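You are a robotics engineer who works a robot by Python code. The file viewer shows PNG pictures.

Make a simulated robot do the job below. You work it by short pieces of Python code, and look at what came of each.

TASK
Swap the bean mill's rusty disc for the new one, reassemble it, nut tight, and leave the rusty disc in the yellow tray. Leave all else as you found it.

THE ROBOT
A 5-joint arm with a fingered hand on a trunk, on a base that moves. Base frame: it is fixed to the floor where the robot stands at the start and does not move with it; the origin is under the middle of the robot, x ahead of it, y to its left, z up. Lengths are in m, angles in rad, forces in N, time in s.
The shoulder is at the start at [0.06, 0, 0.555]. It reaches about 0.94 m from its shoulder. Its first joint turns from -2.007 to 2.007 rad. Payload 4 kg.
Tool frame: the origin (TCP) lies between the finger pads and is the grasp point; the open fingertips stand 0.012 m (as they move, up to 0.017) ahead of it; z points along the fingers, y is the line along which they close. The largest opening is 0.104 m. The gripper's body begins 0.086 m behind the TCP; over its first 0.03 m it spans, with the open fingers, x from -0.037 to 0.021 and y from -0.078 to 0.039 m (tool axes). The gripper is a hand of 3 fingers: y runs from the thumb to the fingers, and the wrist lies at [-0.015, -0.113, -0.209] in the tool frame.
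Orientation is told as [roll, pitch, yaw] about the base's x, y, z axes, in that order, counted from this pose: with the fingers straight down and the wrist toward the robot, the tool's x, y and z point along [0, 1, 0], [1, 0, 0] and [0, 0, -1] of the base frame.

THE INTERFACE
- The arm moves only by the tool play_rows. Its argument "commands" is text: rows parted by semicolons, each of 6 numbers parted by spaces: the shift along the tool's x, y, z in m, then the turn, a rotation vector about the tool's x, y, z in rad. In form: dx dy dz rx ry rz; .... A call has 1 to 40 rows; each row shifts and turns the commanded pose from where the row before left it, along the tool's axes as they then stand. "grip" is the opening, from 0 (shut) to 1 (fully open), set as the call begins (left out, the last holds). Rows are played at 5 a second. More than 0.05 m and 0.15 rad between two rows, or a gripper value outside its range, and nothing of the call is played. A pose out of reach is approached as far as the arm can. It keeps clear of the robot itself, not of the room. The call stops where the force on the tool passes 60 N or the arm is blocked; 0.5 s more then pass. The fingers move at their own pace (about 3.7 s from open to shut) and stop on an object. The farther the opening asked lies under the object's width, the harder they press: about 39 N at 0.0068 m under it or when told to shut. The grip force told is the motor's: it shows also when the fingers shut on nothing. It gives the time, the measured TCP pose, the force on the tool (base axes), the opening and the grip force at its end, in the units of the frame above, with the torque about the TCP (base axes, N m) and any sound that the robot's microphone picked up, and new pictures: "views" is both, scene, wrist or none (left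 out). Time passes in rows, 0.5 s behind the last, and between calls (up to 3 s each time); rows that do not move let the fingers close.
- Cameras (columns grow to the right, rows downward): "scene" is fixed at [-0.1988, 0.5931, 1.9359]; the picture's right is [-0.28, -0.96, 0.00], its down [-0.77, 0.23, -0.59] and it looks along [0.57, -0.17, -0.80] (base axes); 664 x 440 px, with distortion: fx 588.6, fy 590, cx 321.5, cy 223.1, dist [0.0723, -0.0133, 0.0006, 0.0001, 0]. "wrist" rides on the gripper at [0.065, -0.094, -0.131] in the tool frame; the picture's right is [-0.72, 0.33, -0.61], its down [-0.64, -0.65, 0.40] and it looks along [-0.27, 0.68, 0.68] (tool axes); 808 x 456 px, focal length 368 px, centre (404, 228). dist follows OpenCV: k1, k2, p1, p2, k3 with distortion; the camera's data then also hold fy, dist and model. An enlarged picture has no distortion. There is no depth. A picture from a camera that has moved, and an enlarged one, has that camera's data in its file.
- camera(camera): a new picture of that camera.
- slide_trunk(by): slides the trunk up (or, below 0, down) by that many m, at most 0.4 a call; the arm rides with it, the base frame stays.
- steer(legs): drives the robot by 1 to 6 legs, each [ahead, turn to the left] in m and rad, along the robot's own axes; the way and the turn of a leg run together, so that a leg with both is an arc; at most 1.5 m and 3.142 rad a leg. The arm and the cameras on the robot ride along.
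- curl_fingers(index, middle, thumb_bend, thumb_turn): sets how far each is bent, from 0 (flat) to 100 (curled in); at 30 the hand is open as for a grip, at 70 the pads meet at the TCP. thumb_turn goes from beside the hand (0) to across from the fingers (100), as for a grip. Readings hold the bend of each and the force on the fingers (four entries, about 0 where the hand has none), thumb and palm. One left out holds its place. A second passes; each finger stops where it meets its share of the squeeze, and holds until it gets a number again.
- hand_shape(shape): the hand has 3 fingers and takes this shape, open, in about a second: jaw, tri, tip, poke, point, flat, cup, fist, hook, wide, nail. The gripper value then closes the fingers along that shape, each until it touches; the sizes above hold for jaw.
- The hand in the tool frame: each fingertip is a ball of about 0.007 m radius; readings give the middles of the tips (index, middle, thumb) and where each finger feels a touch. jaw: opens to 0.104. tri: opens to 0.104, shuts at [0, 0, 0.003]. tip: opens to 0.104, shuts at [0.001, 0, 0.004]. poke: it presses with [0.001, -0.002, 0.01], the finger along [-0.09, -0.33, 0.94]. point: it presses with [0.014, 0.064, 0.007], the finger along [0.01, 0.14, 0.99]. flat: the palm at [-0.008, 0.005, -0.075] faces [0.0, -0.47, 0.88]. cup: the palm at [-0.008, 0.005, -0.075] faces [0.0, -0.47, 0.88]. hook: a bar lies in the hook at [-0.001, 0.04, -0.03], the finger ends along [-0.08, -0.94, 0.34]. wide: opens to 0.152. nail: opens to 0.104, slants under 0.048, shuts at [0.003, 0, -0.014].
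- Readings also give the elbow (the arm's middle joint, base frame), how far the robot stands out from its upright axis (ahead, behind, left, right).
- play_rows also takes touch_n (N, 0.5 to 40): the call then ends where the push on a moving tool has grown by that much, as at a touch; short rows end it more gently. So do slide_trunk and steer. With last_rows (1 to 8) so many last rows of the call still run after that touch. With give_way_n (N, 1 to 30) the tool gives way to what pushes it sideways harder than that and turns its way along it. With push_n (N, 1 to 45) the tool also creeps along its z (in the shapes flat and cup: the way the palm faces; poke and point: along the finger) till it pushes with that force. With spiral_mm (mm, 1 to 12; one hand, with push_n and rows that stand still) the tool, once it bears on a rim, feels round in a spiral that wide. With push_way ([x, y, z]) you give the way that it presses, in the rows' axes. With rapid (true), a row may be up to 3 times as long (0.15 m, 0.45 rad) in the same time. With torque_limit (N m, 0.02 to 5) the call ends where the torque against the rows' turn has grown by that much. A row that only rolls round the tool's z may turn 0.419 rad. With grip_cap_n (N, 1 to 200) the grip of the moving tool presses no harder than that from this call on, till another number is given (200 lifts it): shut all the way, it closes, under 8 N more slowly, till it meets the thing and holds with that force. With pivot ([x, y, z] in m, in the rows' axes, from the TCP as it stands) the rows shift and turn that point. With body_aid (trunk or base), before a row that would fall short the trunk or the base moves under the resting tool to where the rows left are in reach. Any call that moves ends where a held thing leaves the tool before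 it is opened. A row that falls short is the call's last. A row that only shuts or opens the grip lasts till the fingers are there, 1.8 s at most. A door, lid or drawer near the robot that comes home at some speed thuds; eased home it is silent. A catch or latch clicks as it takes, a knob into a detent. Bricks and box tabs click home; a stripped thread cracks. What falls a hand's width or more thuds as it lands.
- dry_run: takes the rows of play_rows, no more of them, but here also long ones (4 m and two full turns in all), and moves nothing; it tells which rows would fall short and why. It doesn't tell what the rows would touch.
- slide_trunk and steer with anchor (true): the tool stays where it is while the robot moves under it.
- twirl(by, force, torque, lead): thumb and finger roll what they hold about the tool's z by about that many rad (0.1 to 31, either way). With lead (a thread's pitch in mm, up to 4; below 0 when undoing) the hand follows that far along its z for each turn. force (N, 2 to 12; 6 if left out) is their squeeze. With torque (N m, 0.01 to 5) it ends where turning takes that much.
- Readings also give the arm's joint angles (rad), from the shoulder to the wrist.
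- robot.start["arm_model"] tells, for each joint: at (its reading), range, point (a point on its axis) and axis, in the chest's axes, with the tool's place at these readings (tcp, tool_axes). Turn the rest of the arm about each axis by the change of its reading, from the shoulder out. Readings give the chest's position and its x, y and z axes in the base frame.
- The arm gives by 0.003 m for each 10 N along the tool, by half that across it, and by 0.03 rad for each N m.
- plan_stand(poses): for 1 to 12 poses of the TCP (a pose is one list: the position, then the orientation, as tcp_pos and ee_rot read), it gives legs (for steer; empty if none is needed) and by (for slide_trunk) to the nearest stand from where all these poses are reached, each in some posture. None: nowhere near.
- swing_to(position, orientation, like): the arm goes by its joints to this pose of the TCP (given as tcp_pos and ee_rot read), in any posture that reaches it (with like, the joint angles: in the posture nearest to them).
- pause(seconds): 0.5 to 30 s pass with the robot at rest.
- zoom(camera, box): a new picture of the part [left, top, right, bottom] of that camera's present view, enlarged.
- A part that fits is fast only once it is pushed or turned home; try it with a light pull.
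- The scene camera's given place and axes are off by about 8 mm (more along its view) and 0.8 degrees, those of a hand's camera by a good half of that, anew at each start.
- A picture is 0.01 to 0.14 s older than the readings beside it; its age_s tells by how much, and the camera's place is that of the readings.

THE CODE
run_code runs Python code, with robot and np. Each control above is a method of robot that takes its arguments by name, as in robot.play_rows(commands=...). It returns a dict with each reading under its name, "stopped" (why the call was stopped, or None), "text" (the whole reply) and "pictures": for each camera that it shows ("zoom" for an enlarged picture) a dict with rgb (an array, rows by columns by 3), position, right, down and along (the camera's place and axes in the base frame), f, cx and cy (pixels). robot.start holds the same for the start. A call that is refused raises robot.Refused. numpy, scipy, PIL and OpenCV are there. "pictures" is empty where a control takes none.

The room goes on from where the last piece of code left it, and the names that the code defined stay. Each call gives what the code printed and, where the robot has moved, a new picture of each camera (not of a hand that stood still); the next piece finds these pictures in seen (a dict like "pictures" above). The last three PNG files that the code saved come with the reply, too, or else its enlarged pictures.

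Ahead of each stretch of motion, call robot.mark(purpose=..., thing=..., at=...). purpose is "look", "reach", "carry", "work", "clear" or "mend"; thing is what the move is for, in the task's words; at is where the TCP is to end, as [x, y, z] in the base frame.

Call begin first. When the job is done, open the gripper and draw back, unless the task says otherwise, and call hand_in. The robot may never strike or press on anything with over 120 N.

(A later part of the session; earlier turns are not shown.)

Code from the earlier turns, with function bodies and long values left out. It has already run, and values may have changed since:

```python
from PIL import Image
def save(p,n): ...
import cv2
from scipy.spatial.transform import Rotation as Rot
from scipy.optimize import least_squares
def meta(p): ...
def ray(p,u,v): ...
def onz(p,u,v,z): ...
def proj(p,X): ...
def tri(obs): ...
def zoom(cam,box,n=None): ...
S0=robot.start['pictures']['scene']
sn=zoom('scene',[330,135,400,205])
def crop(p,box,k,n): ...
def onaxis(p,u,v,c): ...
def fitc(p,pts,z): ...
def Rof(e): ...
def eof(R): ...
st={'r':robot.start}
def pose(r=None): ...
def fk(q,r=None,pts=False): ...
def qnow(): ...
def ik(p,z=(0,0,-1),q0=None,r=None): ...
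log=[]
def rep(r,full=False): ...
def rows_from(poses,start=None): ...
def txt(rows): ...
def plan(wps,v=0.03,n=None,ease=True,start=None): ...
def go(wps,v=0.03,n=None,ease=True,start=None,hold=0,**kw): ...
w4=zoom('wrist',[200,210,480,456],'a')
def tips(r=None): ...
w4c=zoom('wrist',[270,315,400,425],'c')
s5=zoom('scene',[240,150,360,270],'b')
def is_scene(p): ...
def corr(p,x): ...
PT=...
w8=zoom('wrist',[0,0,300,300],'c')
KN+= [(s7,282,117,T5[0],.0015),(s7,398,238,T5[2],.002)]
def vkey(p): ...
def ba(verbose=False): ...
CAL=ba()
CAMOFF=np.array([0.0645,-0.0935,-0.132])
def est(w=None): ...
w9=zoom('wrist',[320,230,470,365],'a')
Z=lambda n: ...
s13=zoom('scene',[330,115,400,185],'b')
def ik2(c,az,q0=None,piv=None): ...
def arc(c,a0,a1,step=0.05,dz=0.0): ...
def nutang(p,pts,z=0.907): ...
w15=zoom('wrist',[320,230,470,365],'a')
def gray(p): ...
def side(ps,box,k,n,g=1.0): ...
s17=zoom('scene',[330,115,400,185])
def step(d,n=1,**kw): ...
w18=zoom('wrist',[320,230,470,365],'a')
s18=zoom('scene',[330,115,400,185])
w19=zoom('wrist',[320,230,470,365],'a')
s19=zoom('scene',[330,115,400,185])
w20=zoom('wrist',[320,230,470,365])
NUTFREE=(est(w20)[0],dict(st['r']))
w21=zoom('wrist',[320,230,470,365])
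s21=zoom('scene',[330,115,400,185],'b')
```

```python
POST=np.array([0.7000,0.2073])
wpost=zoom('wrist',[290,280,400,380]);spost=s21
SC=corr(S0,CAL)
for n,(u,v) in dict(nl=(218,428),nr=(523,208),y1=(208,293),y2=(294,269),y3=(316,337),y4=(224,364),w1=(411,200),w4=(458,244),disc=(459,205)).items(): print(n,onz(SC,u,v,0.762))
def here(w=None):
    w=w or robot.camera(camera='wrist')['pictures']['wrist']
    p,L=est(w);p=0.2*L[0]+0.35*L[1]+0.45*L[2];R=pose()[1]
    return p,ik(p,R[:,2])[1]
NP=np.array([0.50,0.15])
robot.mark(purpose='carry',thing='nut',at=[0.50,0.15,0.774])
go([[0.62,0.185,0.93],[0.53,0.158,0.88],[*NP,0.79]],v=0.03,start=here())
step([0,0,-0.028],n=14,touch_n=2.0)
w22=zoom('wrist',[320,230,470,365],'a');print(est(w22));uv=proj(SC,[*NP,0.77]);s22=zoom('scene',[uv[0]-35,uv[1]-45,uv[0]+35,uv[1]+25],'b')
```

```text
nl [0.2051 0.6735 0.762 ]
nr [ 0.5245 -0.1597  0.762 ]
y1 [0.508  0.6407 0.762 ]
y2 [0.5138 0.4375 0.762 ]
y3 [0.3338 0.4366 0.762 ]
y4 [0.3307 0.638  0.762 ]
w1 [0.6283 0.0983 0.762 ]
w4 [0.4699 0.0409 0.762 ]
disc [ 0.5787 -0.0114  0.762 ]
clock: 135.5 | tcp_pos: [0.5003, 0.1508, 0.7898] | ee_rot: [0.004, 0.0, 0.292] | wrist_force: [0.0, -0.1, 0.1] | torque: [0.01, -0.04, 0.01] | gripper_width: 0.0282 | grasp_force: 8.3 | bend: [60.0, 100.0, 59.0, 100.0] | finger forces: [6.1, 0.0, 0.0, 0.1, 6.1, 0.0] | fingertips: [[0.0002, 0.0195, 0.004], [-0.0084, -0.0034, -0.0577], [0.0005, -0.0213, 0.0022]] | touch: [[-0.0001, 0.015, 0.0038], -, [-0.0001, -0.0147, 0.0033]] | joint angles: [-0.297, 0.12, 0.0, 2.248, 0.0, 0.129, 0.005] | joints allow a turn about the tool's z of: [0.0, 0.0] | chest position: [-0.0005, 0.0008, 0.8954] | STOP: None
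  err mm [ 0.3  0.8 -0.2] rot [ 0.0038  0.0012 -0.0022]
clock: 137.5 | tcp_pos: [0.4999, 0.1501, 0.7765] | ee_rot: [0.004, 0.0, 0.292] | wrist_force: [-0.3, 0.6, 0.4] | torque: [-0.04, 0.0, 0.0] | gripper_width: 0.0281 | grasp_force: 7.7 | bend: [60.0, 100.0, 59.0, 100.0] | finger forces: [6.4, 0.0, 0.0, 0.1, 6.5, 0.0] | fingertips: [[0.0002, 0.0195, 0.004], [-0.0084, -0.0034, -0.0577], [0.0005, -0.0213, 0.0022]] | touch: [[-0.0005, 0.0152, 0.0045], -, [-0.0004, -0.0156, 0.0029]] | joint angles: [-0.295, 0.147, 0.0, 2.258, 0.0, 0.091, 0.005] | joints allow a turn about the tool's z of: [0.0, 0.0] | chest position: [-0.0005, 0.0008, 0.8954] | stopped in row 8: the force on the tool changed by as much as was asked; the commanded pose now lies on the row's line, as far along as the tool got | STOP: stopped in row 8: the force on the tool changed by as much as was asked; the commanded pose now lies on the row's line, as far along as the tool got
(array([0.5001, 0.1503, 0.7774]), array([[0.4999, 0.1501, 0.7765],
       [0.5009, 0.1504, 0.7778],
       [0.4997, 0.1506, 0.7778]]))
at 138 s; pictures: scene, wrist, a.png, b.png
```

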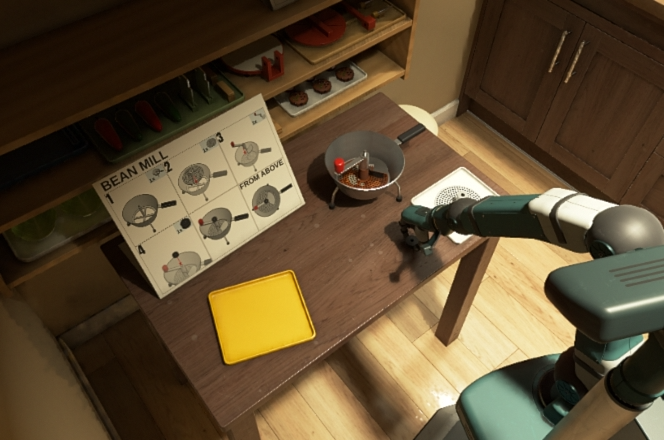

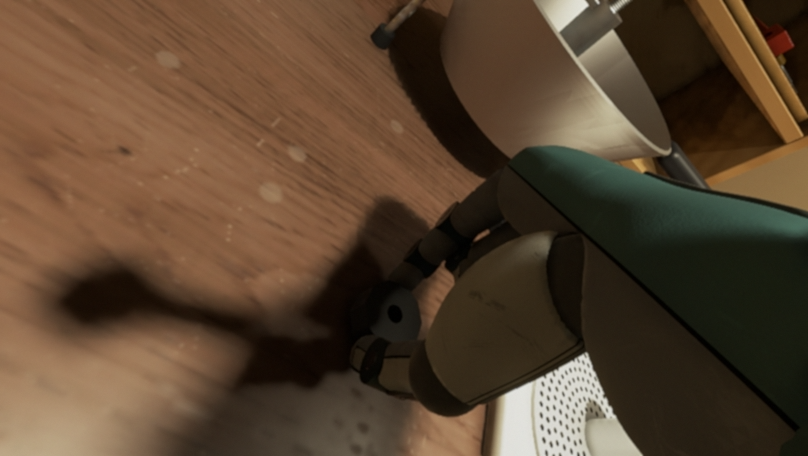

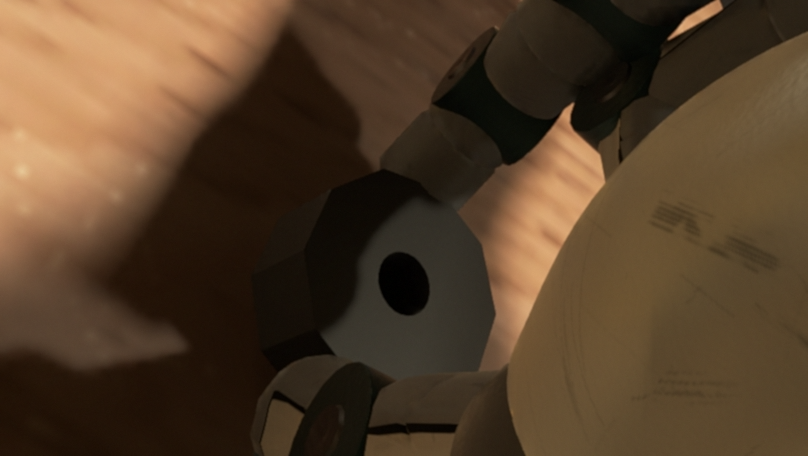

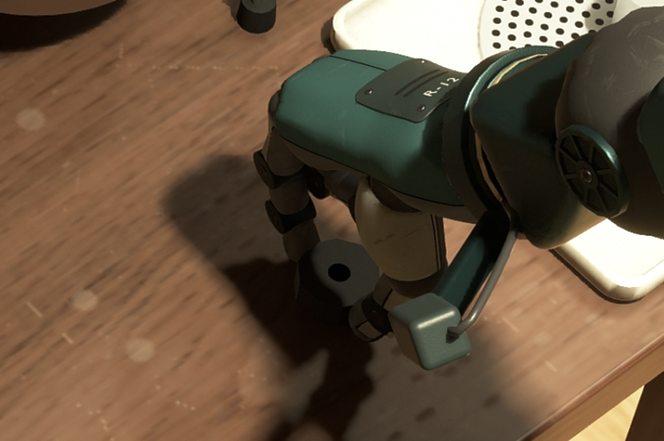

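```python
w23=zoom('wrist',[100,20,440,215],'a');w24=zoom('wrist',[530,0,660,75],'b');w25=zoom('wrist',[480,340,680,456],'c')
T7=tips();print(proj(corr(s22,CAL),T7))
```

```text
[[302.4602 249.6722]
 [380.1181 184.3839]
 [369.8274 321.316 ]]
at 138 s; pictures: a.png, b.png, c.png
```

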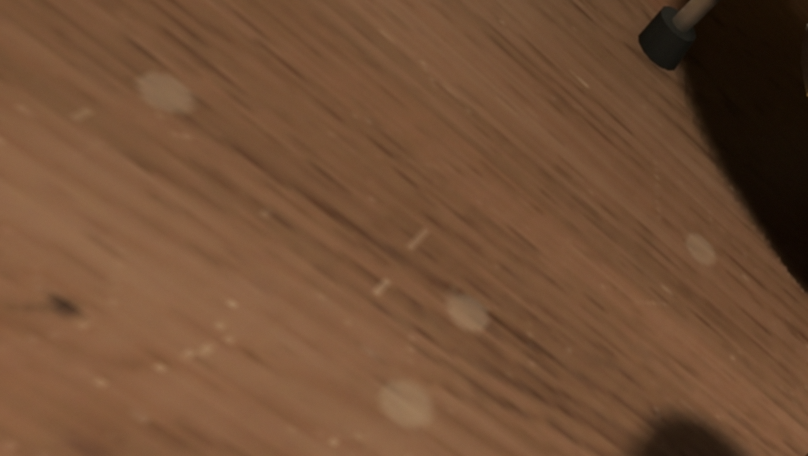

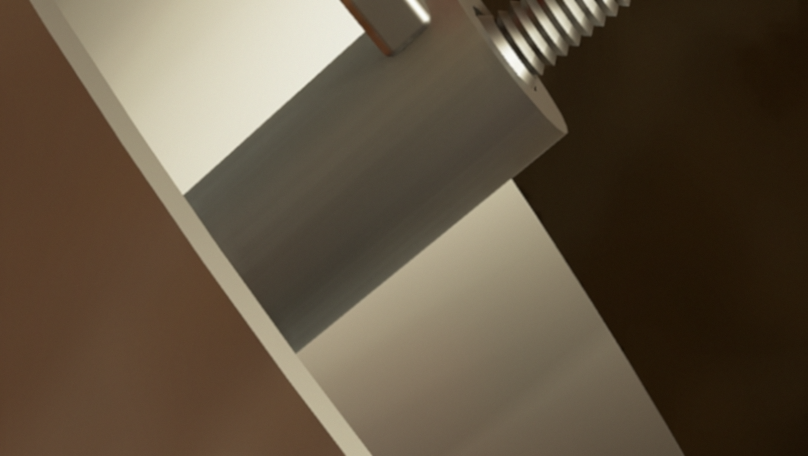

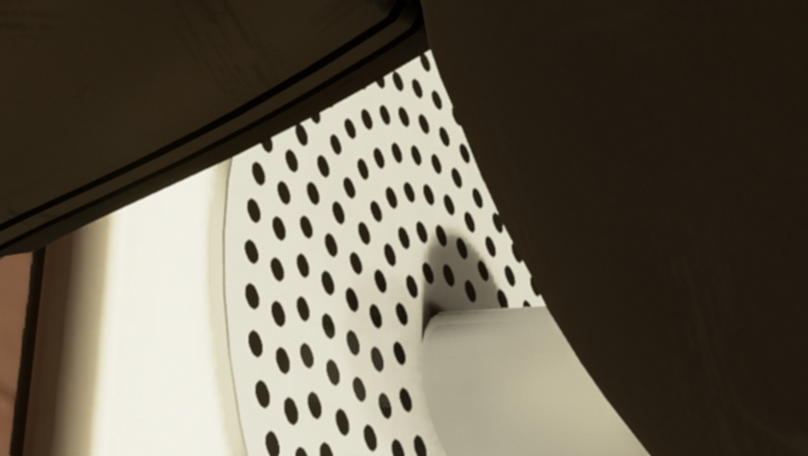

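```python
PT['D'][0].append((w23,165,93))
PT.update(E=([(s22,31,119),(w23,701,249)],1.5,'t'),F=([(s22,85,300),(w23,467,313)],1.5,'t'),G=([(s22,141,350),(w23,406,404)],1.5,'t'),H=([(s5,277,369),(w23,64,305)],2,'t'),
 ac=([(sn,321,151),(w24,430,20)],3,''),N2=([(s22,339,272),(w22,404,283)],1,''))
PT['nut'][0].append((w15,420,300));PT['nut'][0].append((w9,409,272))
XY={'nut':(0.7002,0.2073),'N2':(0.5001,0.1501)}
import inspect
def ba(verbose=False):
    names=list(PT);X0=np.array([tri([(corr(p,CAL),u,v) for p,u,v in PT[n][0]])[0] for n in names])
    vk=sorted({vkey(p) for n in names for p,u,v in PT[n][0] if not is_scene(p)});o0=13+3*len(names)
    def cam(p,x):
        if is_scene(p): return corr(p,x)
        k=vk.index(vkey(p));y=x[:12].copy();y[6:]+=x[o0+6*k:o0+6*k+6];return corr(p,y)
    def res(x,det=False):
        out=[x[:12]/np.array([.006,.006,.012,.01,.01,.01,.004,.004,.006,.006,.006,.006]),x[o0:]/np.tile([.0006]*3+[.002]*3,len(vk))];D={};cache={}
        for i,n in enumerate(names):
            X=x[13+3*i:16+3*i];o=[]
            for p,u,v in PT[n][0]:
                if id(p) not in cache: cache[id(p)]=cam(p,x)
                o.append((proj(cache[id(p)],X)-[u,v])/PT[n][1])
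            if PT[n][2]=='t': o.append([(X[2]-x[12])/0.0005])
            if n in XY: o.append((X[:2]-XY[n])/0.0006)
            if n[0]=='n' and n!='nut': o.append([(X[2]-x[15+3*names.index('nut')])/0.0002])
            D[n]=(X,np.concatenate(o));out+=o
        for k,(p,u,v,X,s) in enumerate(KN):
            c=cam(p,x);o,d=ray(c,u,v);e=(X-o)-d*((X-o)@d);e=np.array([e@c['right'],e@c['down']]);out.append(e/s);D['kn%d'%k]=(X,e*1000)
        return D if det else np.concatenate(out)
    s=least_squares(res,np.r_[CAL[:13],X0.ravel(),np.zeros(6*len(vk))],loss='soft_l1',x_scale=0.01,max_nfev=25)
    sdv=np.sqrt(np.diag(np.linalg.inv(s.jac.T@s.jac)));print(s.x[:13],sdv[:13],s.cost)
    for n,v in res(s.x,True).items():
        if n in('nut','N2','ac','D','E','F','G','H','k1','k2') or n[:2]=='kn': print(n,v[0],np.round(v[1],1))
    return s.x
CAL=ba();SC=corr(S0,CAL)
side([w15],(0,200,400,456),3,'a',0.6)
V15=[l for l in log if abs(l['clock']-37.4)<0.1];print(len(V15))
smill=zoom('scene',[335,145,400,200],'b')
```

```text
[ 0.0065  0.008  -0.0014  0.0014  0.0058  0.0043  0.0018 -0.0048  0.0026  0.002   0.001   0.0024  0.7618] [0.0038 0.0037 0.0034 0.0027 0.0028 0.0027 0.0009 0.0009 0.0021 0.0031 0.0027 0.0031 0.0023] 885.6596098921189
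D [0.6127 0.3532 0.7139] [ -0.   32.3  -2.9  19.8 147.9 -34.9 -95.8]
nut [0.6984 0.2069 0.9083] [-0.1  1.3  0.8 -0.3 -0.5 -0.   0.1 -0.   0.1  0.1 -3.1 -0.6]
k1 [0.6908 0.1839 0.8565] [-0.1 -0.   0.   0.1]
k2 [0.6856 0.1864 0.857 ] [-0.6  0.   0.1  0.2]
E [0.6149 0.2324 0.7623] [-0.6 -0.7 -0.8  1.3  1. ]
F [0.5267 0.2412 0.7621] [-0.8 -0.1 -0.1  0.6  0.5]
G [0.4992 0.2286 0.762 ] [-0.9 -0.3 -0.1  0.5  0.4]
H [0.5999 0.406  0.5942] [  26.3   41.7   57.   -73.1 -335.3]
ac [0.688  0.2133 0.8881] [ 0.9 -0.4 -0.2 -0.1]
N2 [0.5    0.1496 0.78  ] [ 0.4 -0.2 -0.2 -0.2 -0.1 -0.8]
kn0 [0.7331 0.221  0.9822] [ 0.3 -0.4]
kn1 [0.6629 0.2    0.984 ] [ 0.5 -1.5]
kn2 [0.7331 0.221  0.9822] [0.3 0.2]
kn3 [0.6629 0.2    0.984 ] [ 1.2 -0.5]
kn4 [0.1625 0.3171 1.289 ] [0.7 0.7]
kn5 [0.121  0.2082 1.2898] [-1.2  0.6]
kn6 [0.1625 0.3171 1.289 ] [-0.4 -1.8]
kn7 [0.7322 0.2165 0.9295] [0.8 1. ]
kn8 [0.6619 0.1955 0.9313] [ 0.6 -1. ]
1
at 138 s; pictures: a.png, b.png
```

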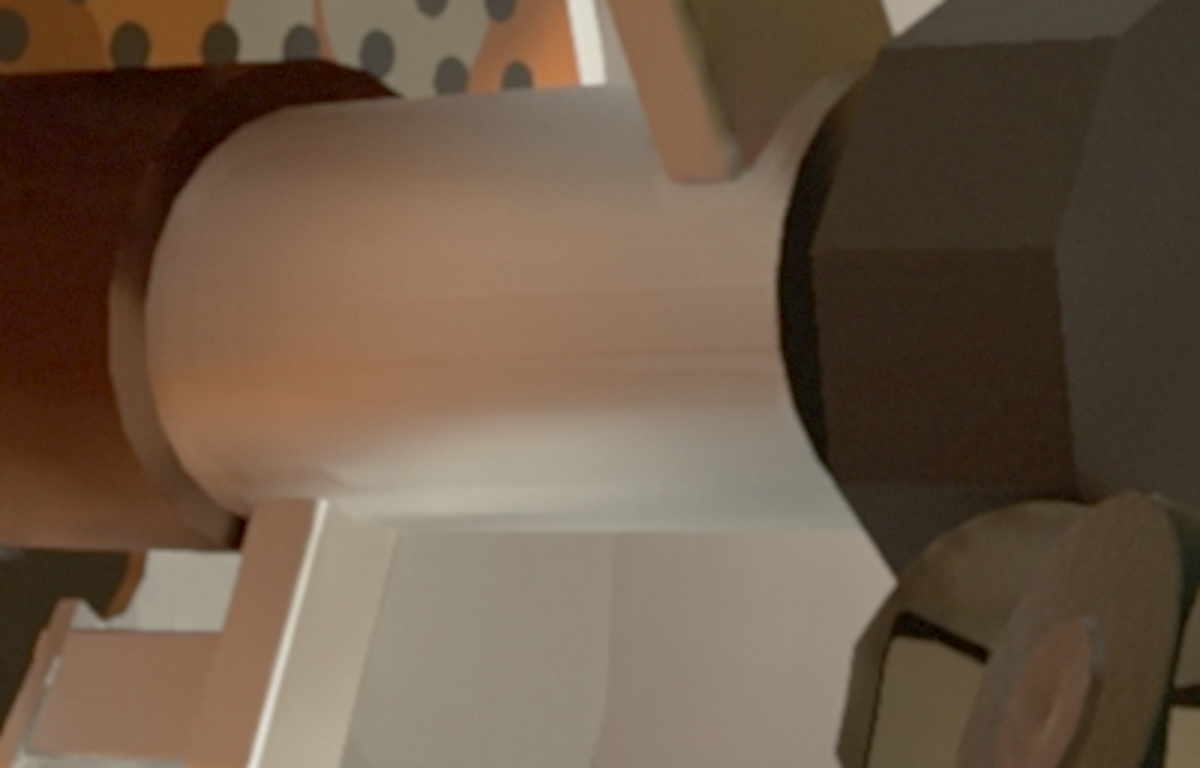

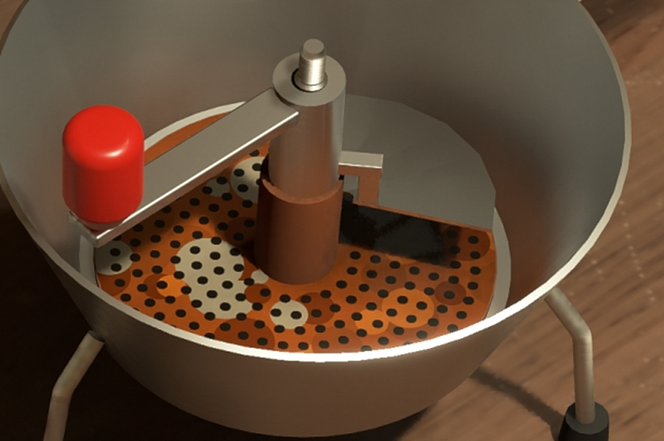

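```python
PT['D'][0].pop();PT['H']=([(s5,517,405),(w23,165,93)],1.5,'t')
CAL=ba();SC=corr(S0,CAL);ZT=CAL[12]
c=corr(smill,CAL);A=np.r_[POST,0]
for n,(u,v) in dict(posttop=(313,45),sltop=(309,79),hubtop=(301,174),disc=(296,252)).items(): print(n,onaxis(c,u,v,A))
def pol(X): d=X[:2]-POST;return round(np.hypot(*d),4),round(np.degrees(np.arctan2(d[1],d[0])),1),round(X[2],4)
print('armend',pol(onz(c,96,238,0.887)),pol(onz(c,70,217,0.887)))
for z in (0.81,0.82,0.83,0.84):
    print(z,[pol(onz(c,u,v,z)) for u,v in [(493,228),(496,191),(481,157),(447,126),(402,104),(350,97),(342,203)]])
    print('   w',[pol(onz(corr(w4,CAL),u,v,z)) for u,v in [(403,303),(403,336),(381,399),(337,446),(285,327),(301,455),(381,214)]])
```

```text
[ 0.0075  0.0083 -0.0021  0.0016  0.0047  0.004   0.0017 -0.005   0.0038  0.0019  0.0006  0.0012  0.762 ] [0.0037 0.0036 0.0033 0.0027 0.0027 0.0025 0.0009 0.0009 0.0018 0.0029 0.0026 0.0028 0.0019] 22.92602521100215
D [0.6192 0.3517 0.7619] [-0.1 -0.6 -0.2  0.2 -0.1]
nut [0.7    0.2068 0.9068] [-0.3  1.2  0.6 -0.3 -0.6 -0.   0.1  0.1  0.1  0.1 -0.4 -0.8]
k1 [0.6926 0.1836 0.8546] [-0.1  0.   0.   0. ]
k2 [0.6874 0.1862 0.8551] [-0.6  0.1  0.1  0.2]
E [0.6147 0.2328 0.7621] [-0.3 -0.1 -0.1  0.4  0.3]
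F [0.5265 0.2413 0.762 ] [-0.1  0.3  0.1 -0.   0. ]
G [0.4991 0.2286 0.762 ] [-0.1 -0.1 -0.   0.1  0.1]
H [0.4987 0.3043 0.7619] [ 0.3  0.   0.  -0.1 -0.2]
ac [0.6891 0.2142 0.8868] [ 0.2 -0.1 -0.1 -0. ]
N2 [0.5001 0.15   0.7799] [ 0.4  0.  -0.1 -0.2  0.1 -0.2]
kn0 [0.7331 0.221  0.9822] [ 0.7 -0.3]
kn1 [0.6629 0.2    0.984 ] [ 0.8 -1.4]
kn2 [0.7331 0.221  0.9822] [0.3 0.5]
kn3 [0.6629 0.2    0.984 ] [1.  0.2]
kn4 [0.1625 0.3171 1.289 ] [0.4 0.6]
kn5 [0.121  0.2082 1.2898] [-1.6  0.5]
kn6 [0.1625 0.3171 1.289 ] [-0.1 -1.5]
kn7 [0.7322 0.2165 0.9295] [1.3 1.1]
kn8 [0.6619 0.1955 0.9313] [ 1.  -0.9]
posttop (array([0.6999, 0.207 , 0.9028]), np.float64(0.0002982360739948686))
sltop (array([0.7   , 0.2072, 0.888 ]), np.float64(0.00030074698436240854))
hubtop (array([0.6999, 0.2072, 0.8455]), np.float64(0.00030795938866071273))
disc (array([0.6997, 0.2066, 0.8091]), np.float64(0.00031412798108594245))
armend (np.float64(0.0903), np.float64(117.3), np.float64(0.887)) (np.float64(0.0907), np.float64(110.3), np.float64(0.887))
0.81 [(np.float64(0.0638), np.float64(-98.3), np.float64(0.81)), (np.float64(0.0697), np.float64(-85.7), np.float64(0.81)), (np.float64(0.0728), np.float64(-73.9), np.float64(0.81)), (np.float64(0.0735), np.float64(-60.8), np.float64(0.81)), (np.float64(0.0726), np.float64(-47.6), np.float64(0.81)), (np.float64(0.0685), np.float64(-34.3), np.float64(0.81)), (np.float64(0.0254), np.float64(-55.8), np.float64(0.81))]
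   w [(np.float64(0.0683), np.float64(-45.0), np.float64(0.81)), (np.float64(0.0703), np.float64(-56.9), np.float64(0.81)), (np.float64(0.0712), np.float64(-79.3), np.float64(0.81)), (np.float64(0.069), np.float64(-100.1), np.float64(0.81)), (np.float64(0.0168), np.float64(-87.8), np.float64(0.81)), (np.float64(0.0634), np.float64(-112.5), np.float64(0.81)), (np.float64(0.0681), np.float64(-8.2), np.float64(0.81))]
0.82 [(np.float64(0.0616), np.float64(-106.2), np.float64(0.82)), (np.float64(0.0656), np.float64(-92.6), np.float64(0.82)), (np.float64(0.067), np.float64(-79.8), np.float64(0.82)), (np.float64(0.0662), np.float64(-65.5), np.float64(0.82)), (np.float64(0.0641), np.float64(-50.9), np.float64(0.82)), (np.float64(0.0593), np.float64(-36.0), np.float64(0.82)), (np.float64(0.0185), np.float64(-70.8), np.float64(0.82))]
   w [(np.float64(0.0628), np.float64(-46.3), np.float64(0.82)), (np.float64(0.0651), np.float64(-58.7), np.float64(0.82)), (np.float64(0.067), np.float64(-81.9), np.float64(0.82)), (np.float64(0.0661), np.float64(-103.1), np.float64(0.82)), (np.float64(0.0152), np.float64(-100.4), np.float64(0.82)), (np.float64(0.0616), np.float64(-115.8), np.float64(0.82)), (np.float64(0.0624), np.float64(-7.4), np.float64(0.82))]
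0.83 [(np.float64(0.0607), np.float64(-114.5), np.float64(0.83)), (np.float64(0.0625), np.float64(-100.2), np.float64(0.83)), (np.float64(0.0621), np.float64(-86.7), np.float64(0.83)), (np.float64(0.0594), np.float64(-71.4), np.float64(0.83)), (np.float64(0.0558), np.float64(-55.2), np.float64(0.83)), (np.float64(0.0502), np.float64(-38.3), np.float64(0.83)), (np.float64(0.014), np.float64(-98.8), np.float64(0.83))]
   w [(np.float64(0.0573), np.float64(-47.9), np.float64(0.83)), (np.float64(0.06), np.float64(-60.9), np.float64(0.83)), (np.float64(0.063), np.float64(-84.9), np.float64(0.83)), (np.float64(0.0635), np.float64(-106.5), np.float64(0.83)), (np.float64(0.0144), np.float64(-115.0), np.float64(0.83)), (np.float64(0.0599), np.float64(-119.3), np.float64(0.83)), (np.float64(0.0567), np.float64(-6.5), np.float64(0.83))]
0.84 [(np.float64(0.0611), np.float64(-122.9), np.float64(0.84)), (np.float64(0.0606), np.float64(-108.5), np.float64(0.84)), (np.float64(0.0581), np.float64(-94.6), np.float64(0.84)), (np.float64(0.0534), np.float64(-78.6), np.float64(0.84)), (np.float64(0.048), np.float64(-60.9), np.float64(0.84)), (np.float64(0.0412), np.float64(-41.6), np.float64(0.84)), (np.float64(0.0146), np.float64(-135.3), np.float64(0.84))]
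   w [(np.float64(0.0519), np.float64(-49.8), np.float64(0.84)), (np.float64(0.0551), np.float64(-63.4), np.float64(0.84)), (np.float64(0.0592), np.float64(-88.2), np.float64(0.84)), (np.float64(0.0611), np.float64(-110.0), np.float64(0.84)), (np.float64(0.0147), np.float64(-130.1), np.float64(0.84)), (np.float64(0.0585), np.float64(-123.1), np.float64(0.84)), (np.float64(0.051), np.float64(-5.4), np.float64(0.84))]
at 138 s; pictures: none, as the robot has not moved
```

```python
NUTPARK=est(w22)[0].copy()
robot.mark(purpose='clear',thing='nut',at=[0.50,0.15,0.81])
rep(robot.play_rows(commands=Z(1),grip=0.42))
robot.mark(purpose='reach',thing='crank',at=[0.70,0.2073,0.877])
go([[0.502,0.1505,0.81],[0.55,0.165,0.91],[0.64,0.19,0.945],[*POST,0.94]],v=0.035,start=here())
rep(robot.hand_shape(shape='tri'))
uv=proj(SC,[*NP,0.77]);s23=zoom('scene',[uv[0]-35,uv[1]-45,uv[0]+35,uv[1]+25],'b')
```

```text
clock: 138.6 | tcp_pos: [0.4999, 0.1501, 0.7763] | ee_rot: [0.004, 0.0, 0.292] | wrist_force: [0.1, 0.6, 0.3] | mean force: [0.03, -0.02, 0.42] | torque: [0.02, -0.01, 0.02] | gripper_width: 0.0436 | grasp_force: 0.1 | bend: [53.0, 95.0, 53.0, 100.0] | finger forces: [0.0, 0.1, 0.0, 0.0, 0.0, 0.0] | fingertips: [[0.0003, 0.0291, 0.0035], [-0.0095, -0.004, -0.05], [-0.0005, -0.0301, 0.003]] | joint angles: [-0.295, 0.147, 0.0, 2.258, 0.0, 0.091, 0.005] | joints allow a turn about the tool's z of: [0.0, 0.0] | chest position: [-0.0005, 0.0008, 0.8954] | STOP: None
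clock: 141.4 | tcp_pos: [0.6996, 0.2089, 0.9404] | ee_rot: [-0.004, -0.002, 0.299] | wrist_force: [-0.2, -0.2, 0.4] | torque: [-0.04, 0.08, 0.01] | gripper_width: 0.0443 | grasp_force: 0.1 | bend: [53.0, 93.0, 52.0, 100.0] | finger forces: [0.0, 0.0, 0.0, 0.1, 0.0, 0.1] | fingertips: [[0.0003, 0.0291, 0.0035], [-0.0089, -0.005, -0.0472], [-0.0005, -0.0301, 0.003]] | joint angles: [-0.293, 0.529, 0.0, 1.199, 0.0, 0.766, -0.009] | joints allow a turn about the tool's z of: [0.0, 0.0] | chest position: [-0.0004, 0.0008, 0.8954] | STOP: None
  err mm [-0.4  1.6  0.4] rot [-0.0032 -0.0031  0.0095]
clock: 142.3 | tcp_pos: [0.6992, 0.2089, 0.9407] | ee_rot: [-0.005, -0.006, 0.298] | wrist_force: [0.5, 0.2, -0.2] | torque: [-0.01, 0.0, 0.02] | gripper_width: 0.0943 | grasp_force: 0.0 | bend: [32.0, 33.0, 33.0, 98.0] | finger forces: [0.1, 0.0, 0.0, 0.1, 0.1, 0.1] | fingertips: [[0.0083, 0.0577, 0.0031], [-0.0088, 0.0548, 0.0042], [0.0001, -0.059, 0.0018]] | joint angles: [-0.293, 0.525, 0.0, 1.204, 0.0, 0.761, -0.009] | chest position: [-0.0004, 0.0008, 0.8954] | STOP: None
at 143 s; pictures: scene, wrist, b.png
```

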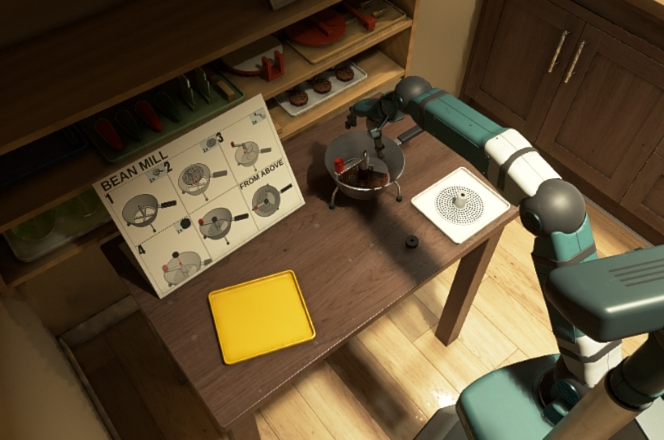

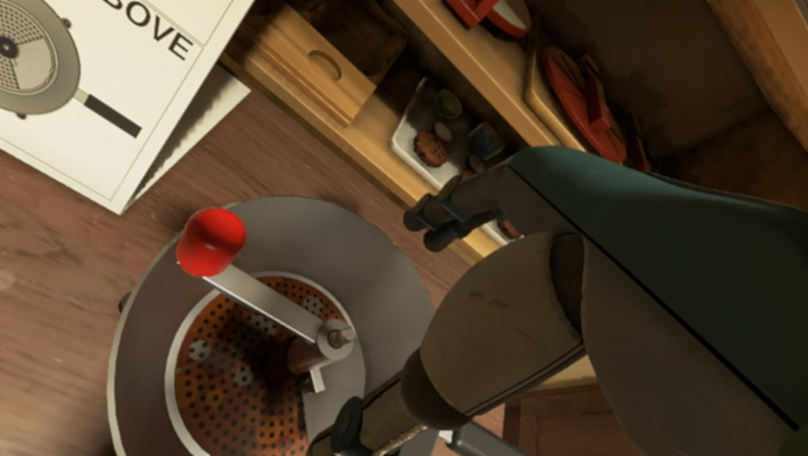

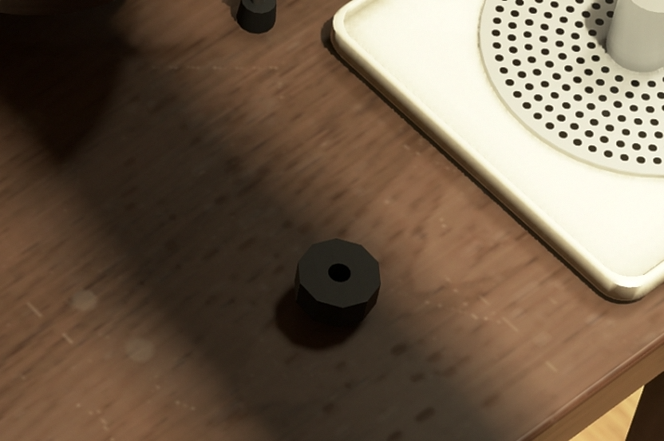

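```python
CAMR=Rot.from_matrix(np.array([[-0.7197,0.3272,-0.6123],[-0.6408,-0.6530,0.4038],[-0.2675,0.6831,0.6796]]).T).as_matrix()
def here(w=None):
    w=w or robot.camera(camera='wrist')['pictures']['wrist']
    Rc=np.array([w['right'],w['down'],w['along']]).T@CAMR.T
    R=Rot.from_matrix([pose()[1],fk(qnow())[1],Rc]).mean().as_matrix()
    p,L=est(w);p=0.2*L[0]+0.35*L[1]+0.45*(w['position']-R@CAMOFF)
    return p,R
go([[*POST,0.878]],v=0.012,start=here(),grip=0.36)
h=here();print(h[0],eof(h[1]))
w26=zoom('wrist',[300,230,470,385],'a'); s26=zoom('scene',[330,125,400,195],'b')
```

```text
clock: 147.4 | tcp_pos: [0.702, 0.2068, 0.8769] | ee_rot: [0.001, 0.004, 0.29] | wrist_force: [-1.2, -0.2, 0.4] | torque: [0.0, -0.01, 0.0] | gripper_width: 0.0371 | grasp_force: 0.0 | bend: [55.0, 56.0, 56.0, 100.0] | finger forces: [0.0, 0.1, 0.0, 0.0, 0.0, 0.0] | fingertips: [[0.0082, 0.0259, 0.0045], [-0.0092, 0.0251, 0.0046], [0.0002, -0.0256, 0.003]] | joint angles: [-0.29, 0.557, 0.0, 1.332, 0.0, 0.609, 0.0] | joints allow a turn about the tool's z of: [0.0, 0.0] | chest position: [-0.0004, 0.0008, 0.8954] | STOP: None
  err mm [ 2.  -0.5 -1.1] rot [-0.0002  0.0041  0.0004]
[0.7006 0.2068 0.8776] [-0.0001  0.0024  0.2898]
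at 147 s; pictures: scene, wrist, a.png, b.png
```

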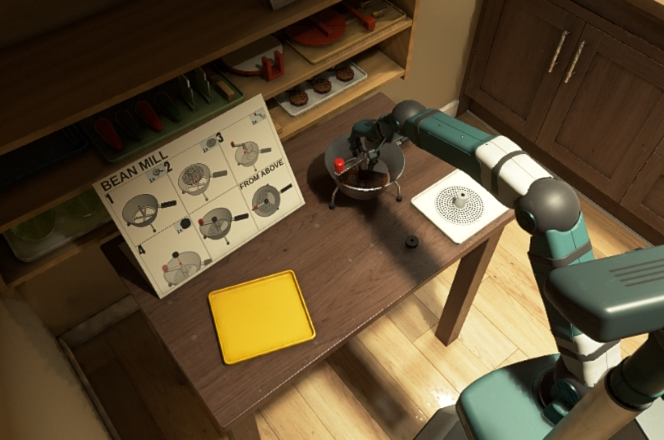

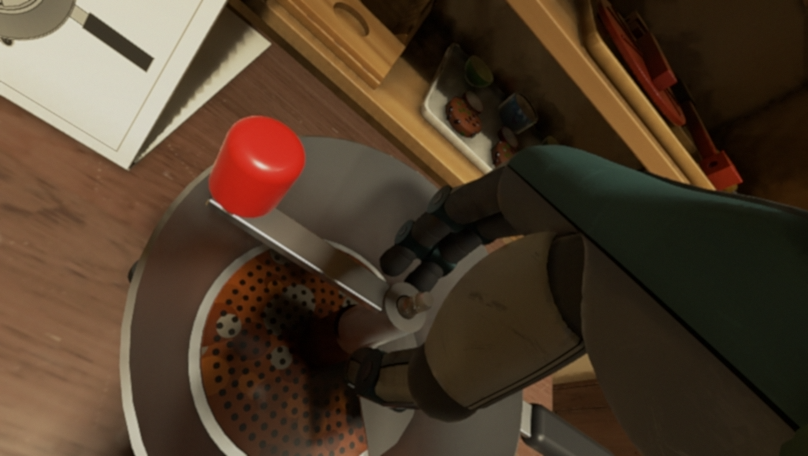

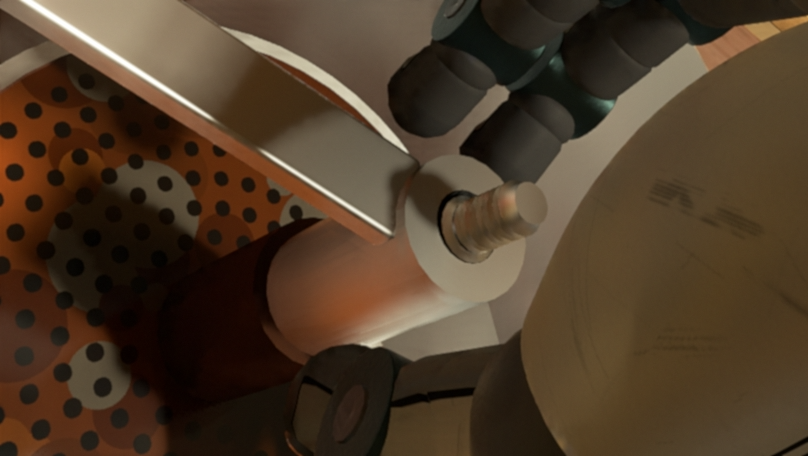

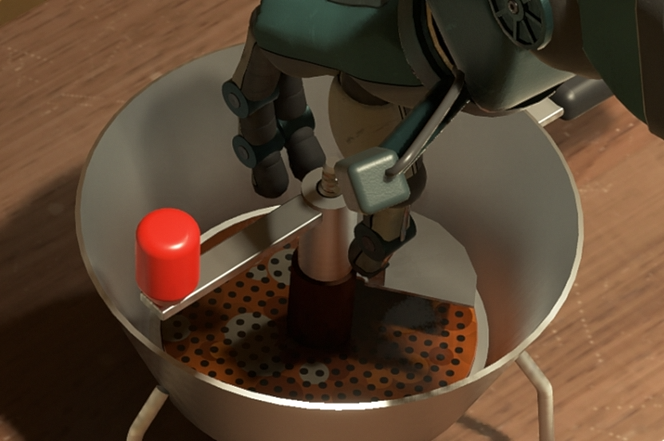

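```python
rep(robot.play_rows(commands=Z(5),grip=0.0,grip_cap_n=18))
HC0=here();print(HC0[0],eof(HC0[1]))
BOXC=[190,100,470,400]
w27=zoom('wrist',[300,230,470,385],'a');w27b=zoom('wrist',BOXC); s27=zoom('scene',[330,125,400,195],'b')
```

```text
clock: 149.5 | tcp_pos: [0.7018, 0.2067, 0.8768] | ee_rot: [0.001, 0.003, 0.29] | wrist_force: [-0.1, -1.4, 1.4] | mean force: [-0.18, -0.33, -0.02] | torque: [0.0, 0.03, -0.02] | gripper_width: 0.0139 | grasp_force: 18.0 | bend: [66.0, 66.0, 64.0, 100.0] | finger forces: [7.0, 8.0, 0.0, 0.0, 15.7, 0.1] | fingertips: [[0.008, 0.0125, 0.0044], [-0.0087, 0.0134, 0.0032], [0.0001, -0.0155, 0.003]] | touch: [[0.006, 0.0089, 0.003], [-0.0063, 0.0088, 0.0048], [0.0005, -0.0096, 0.0037]] | joint angles: [-0.29, 0.557, 0.0, 1.333, 0.0, 0.607, 0.0] | joints allow a turn about the tool's z of: [0.0, 0.0] | chest position: [-0.0005, 0.0008, 0.8954] | STOP: None
[0.7005 0.2067 0.8775] [-0.0001  0.0016  0.2898]
at 150 s; pictures: scene, wrist, a.png, b.png
```

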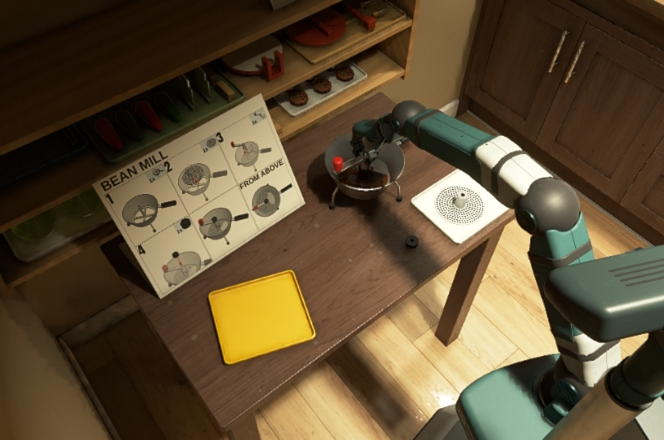

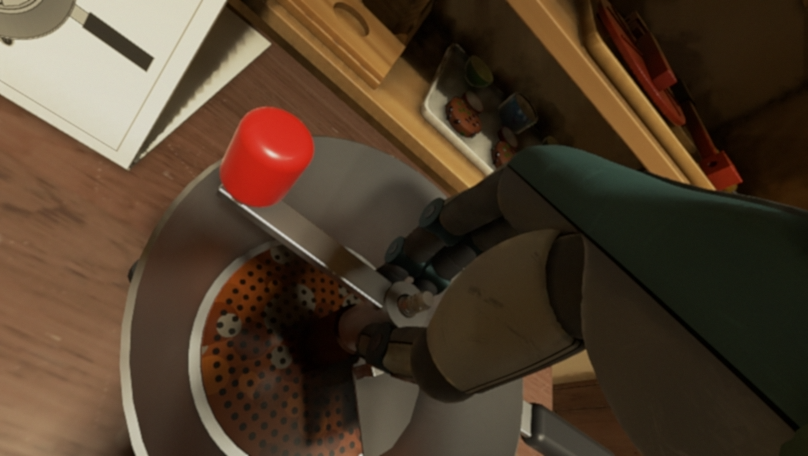

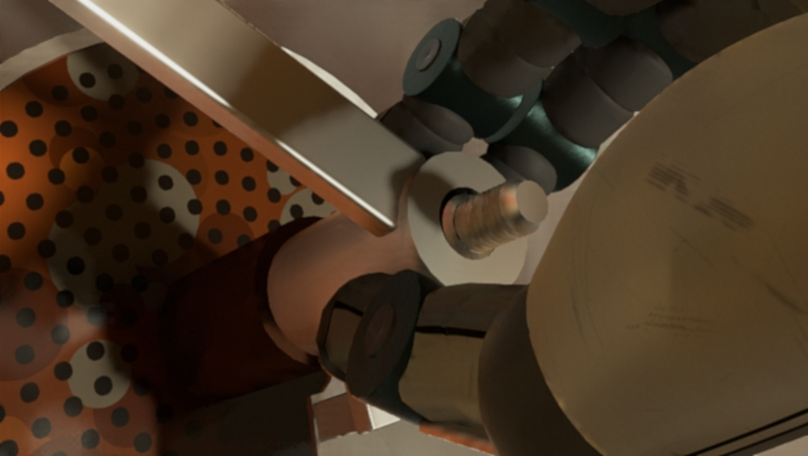

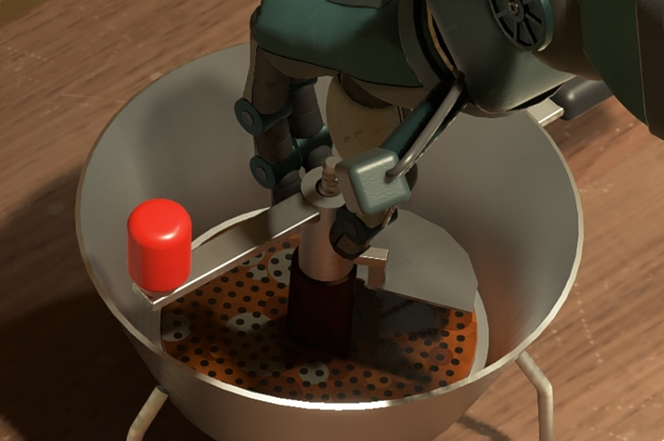

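```python
robot.mark(purpose='carry',thing='crank',at=[0.70,0.207,0.99])
step([0,0,0.112],n=16,touch_n=6)
h=here();print(h[0],eof(h[1]))
w28=zoom('wrist',BOXC); s28=zoom('scene',[315,95,415,205],'b');side([w27b,w28],(170,0,640,456),1,'a',0.8)
```

```text
clock: 154.4 | tcp_pos: [0.6989, 0.2066, 0.99] | ee_rot: [-0.001, 0.003, 0.29] | wrist_force: [-0.4, 0.0, -1.6] | torque: [-0.03, -0.01, -0.01] | gripper_width: 0.0139 | grasp_force: 17.8 | bend: [66.0, 66.0, 64.0, 100.0] | finger forces: [7.8, 9.7, 0.0, 0.0, 15.7, 0.0] | fingertips: [[0.0081, 0.0133, 0.0043], [-0.0096, 0.0133, 0.003], [0.0001, -0.0155, 0.003]] | touch: [[0.0056, 0.009, 0.0032], [-0.0062, 0.0095, 0.0045], [-0.0005, -0.0097, 0.0026]] | joint angles: [-0.29, 0.531, 0.0, 1.056, 0.0, 0.909, -0.002] | joints allow a turn about the tool's z of: [0.0, 0.0] | chest position: [-0.0005, 0.0008, 0.8954] | STOP: None
[0.6994 0.2068 0.9901] [-0.0016  0.0015  0.2907]
at 154 s; pictures: scene, wrist, b.png, a.png
```

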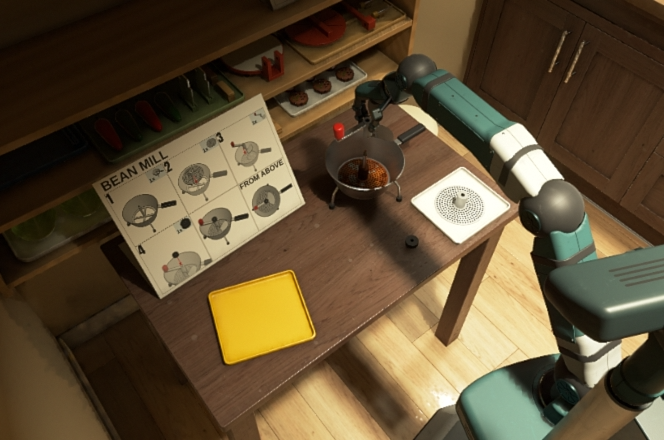

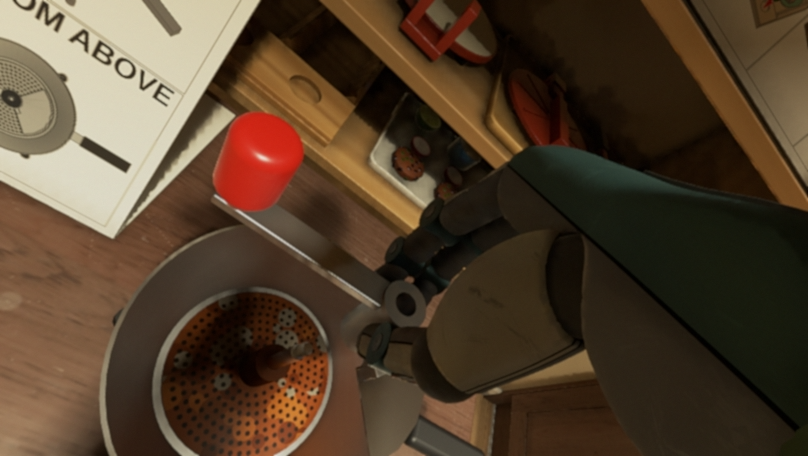

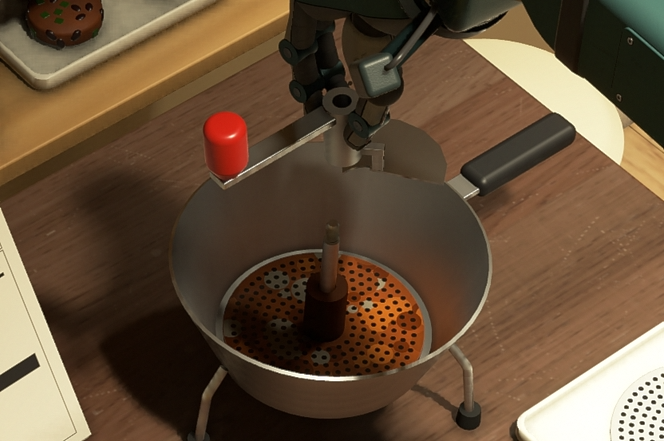

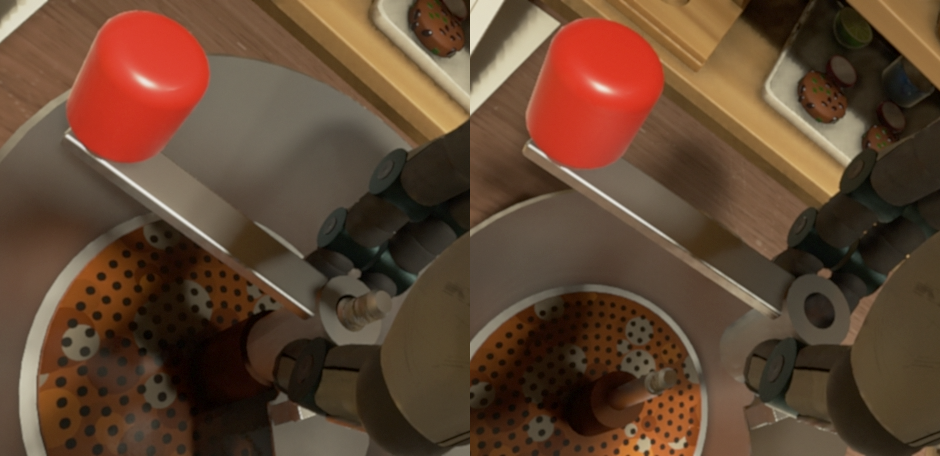

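```python
B=np.array([tri([(corr(p,CAL),u,v) for p,u,v in PT[n][0]])[0] for n in ('bl','tl','br','fm','dn','he')]);Bc=B.mean(0);nb=np.linalg.svd(B-Bc)[2][2];nb*=np.sign(nb[2])
ex=B[2]-B[0];ex-=nb*(ex@nb);ex/=np.linalg.norm(ex);ey=np.cross(nb,ex)
def rect(p,c,half,N=600):
    g=np.linspace(-half,half,N);X=c+g[None,:,None]*ex-g[:,None,None]*ey;uv=proj(corr(p,CAL),X).astype(np.float32)
    return cv2.remap(np.asarray(p['rgb']).astype('uint8'),uv[...,0],uv[...,1],cv2.INTER_CUBIC)
z1=zoom('scene',[240,175,295,225]);z2=zoom('scene',[225,105,275,170])
o,d=ray(SC,248,142);c3=o+d*((Bc-o)@nb)/(d@nb)
Image.fromarray(np.hstack([rect(z1,B[4],0.045),rect(z2,c3+0.02*ey+0.01*ex,0.07)])).save('a.png')
w29=zoom('wrist',[320,270,470,456]);s29=zoom('scene',[330,105,400,150]);side([w29],(200,0,600,456),2,'b',0.6);side([s29],(100,40,560,340),2,'c',0.6)
```

```text
at 154 s; pictures: a.png, b.png, c.png
```

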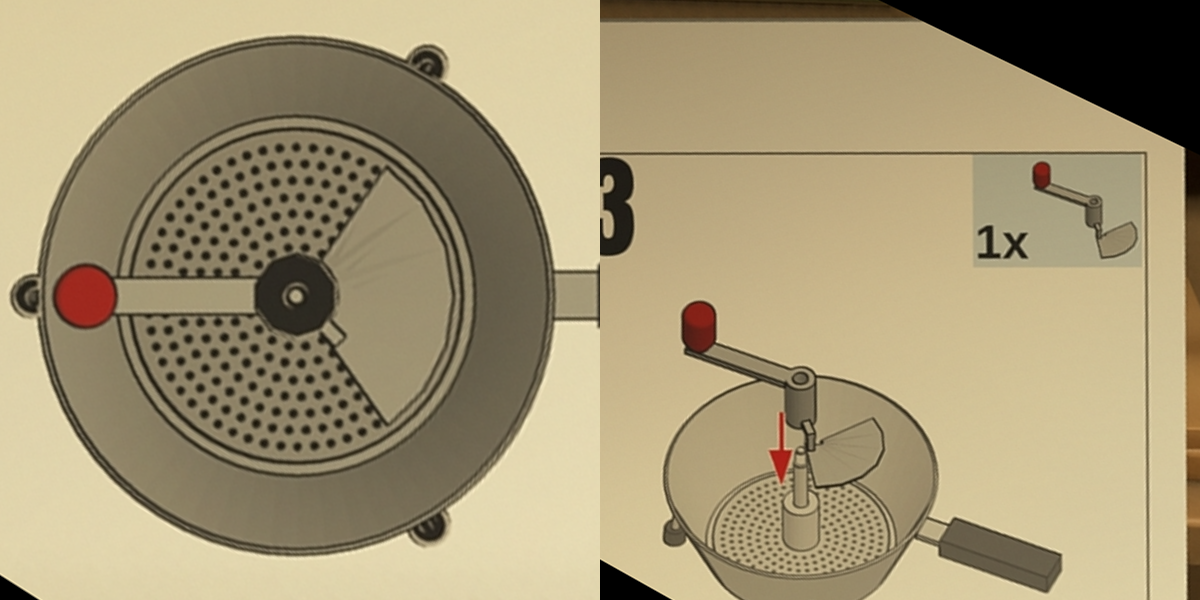

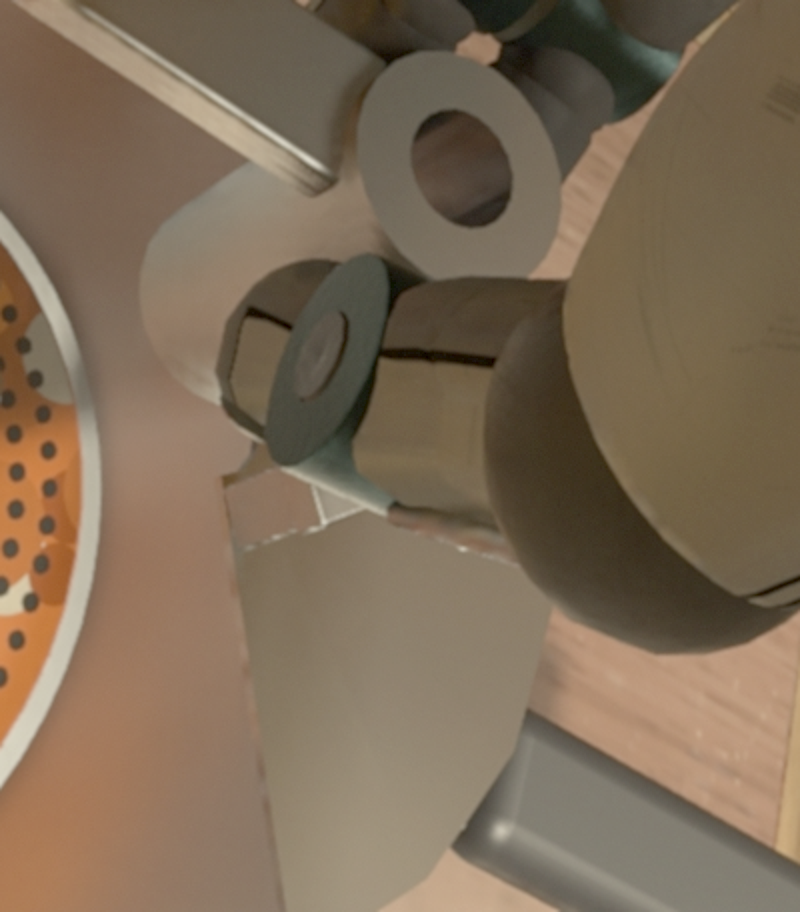

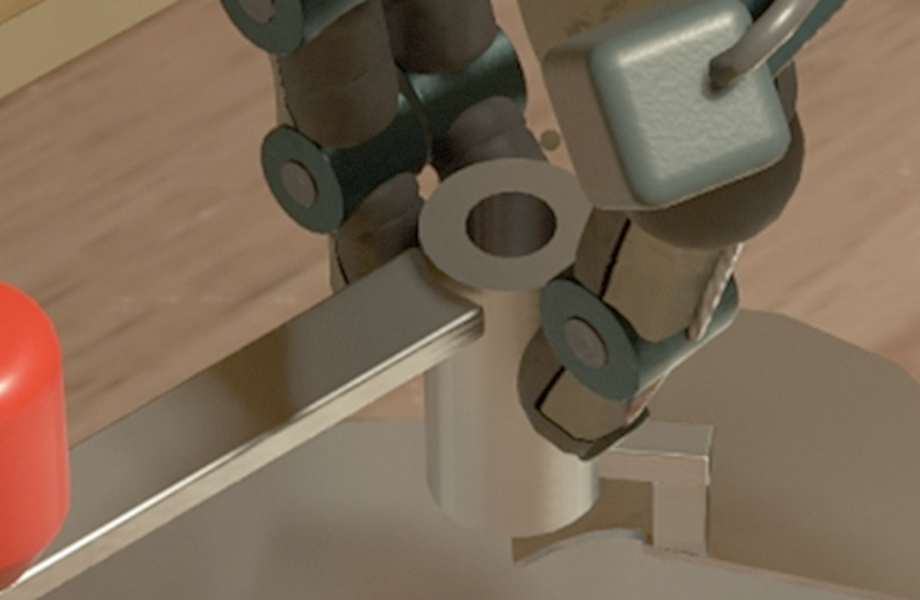

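```python
C_=lambda p: corr(p,CAL)
def T(obs): return tri([(C_(p),u,v) for p,u,v in obs])
M0={'top':T([(smill,309,79),(w26,464,228),(w24,510,57)]),'ac':T([(smill,297,113),(w26,392,232),(w24,430,20),(w15,246,254)]),'ae':T([(smill,96,237),(w8,274,387)]),
'k1':T([(smill,383,154),(w4c,251,342)]),'k2':T([(smill,382,167),(w4c,219,354)])}
for k,v in M0.items(): print(k,v,pol(v[0]))
for z in (0.884,0.885): print(pol(onz(C_(smill),96,237,z)),pol(onz(C_(smill),297,113,z)))
```

```text
top (array([0.6994, 0.207 , 0.8897]), [0.0009, 0.0004, 0.0008]) (np.float64(0.0007), np.float64(-155.3), np.float64(0.8897))
ac (array([0.6899, 0.2142, 0.8865]), [0.0006, 0.0014, 0.0006, 0.0013]) (np.float64(0.0123), np.float64(145.7), np.float64(0.8865))
ae (array([0.6608, 0.2867, 0.8847]), [0.0, 0.0]) (np.float64(0.0886), np.float64(116.2), np.float64(0.8847))
k1 (array([0.6922, 0.1832, 0.8554]), [0.0007, 0.0007]) (np.float64(0.0253), np.float64(-107.9), np.float64(0.8554))
k2 (array([0.6871, 0.1856, 0.8556]), [0.0005, 0.0005]) (np.float64(0.0253), np.float64(-120.7), np.float64(0.8556))
(np.float64(0.0881), np.float64(116.0), np.float64(0.884)) (np.float64(0.0108), np.float64(143.2), np.float64(0.884))
(np.float64(0.0887), np.float64(116.4), np.float64(0.885)) (np.float64(0.0117), np.float64(144.3), np.float64(0.885))
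at 154 s; pictures: none, as the robot has not moved
```

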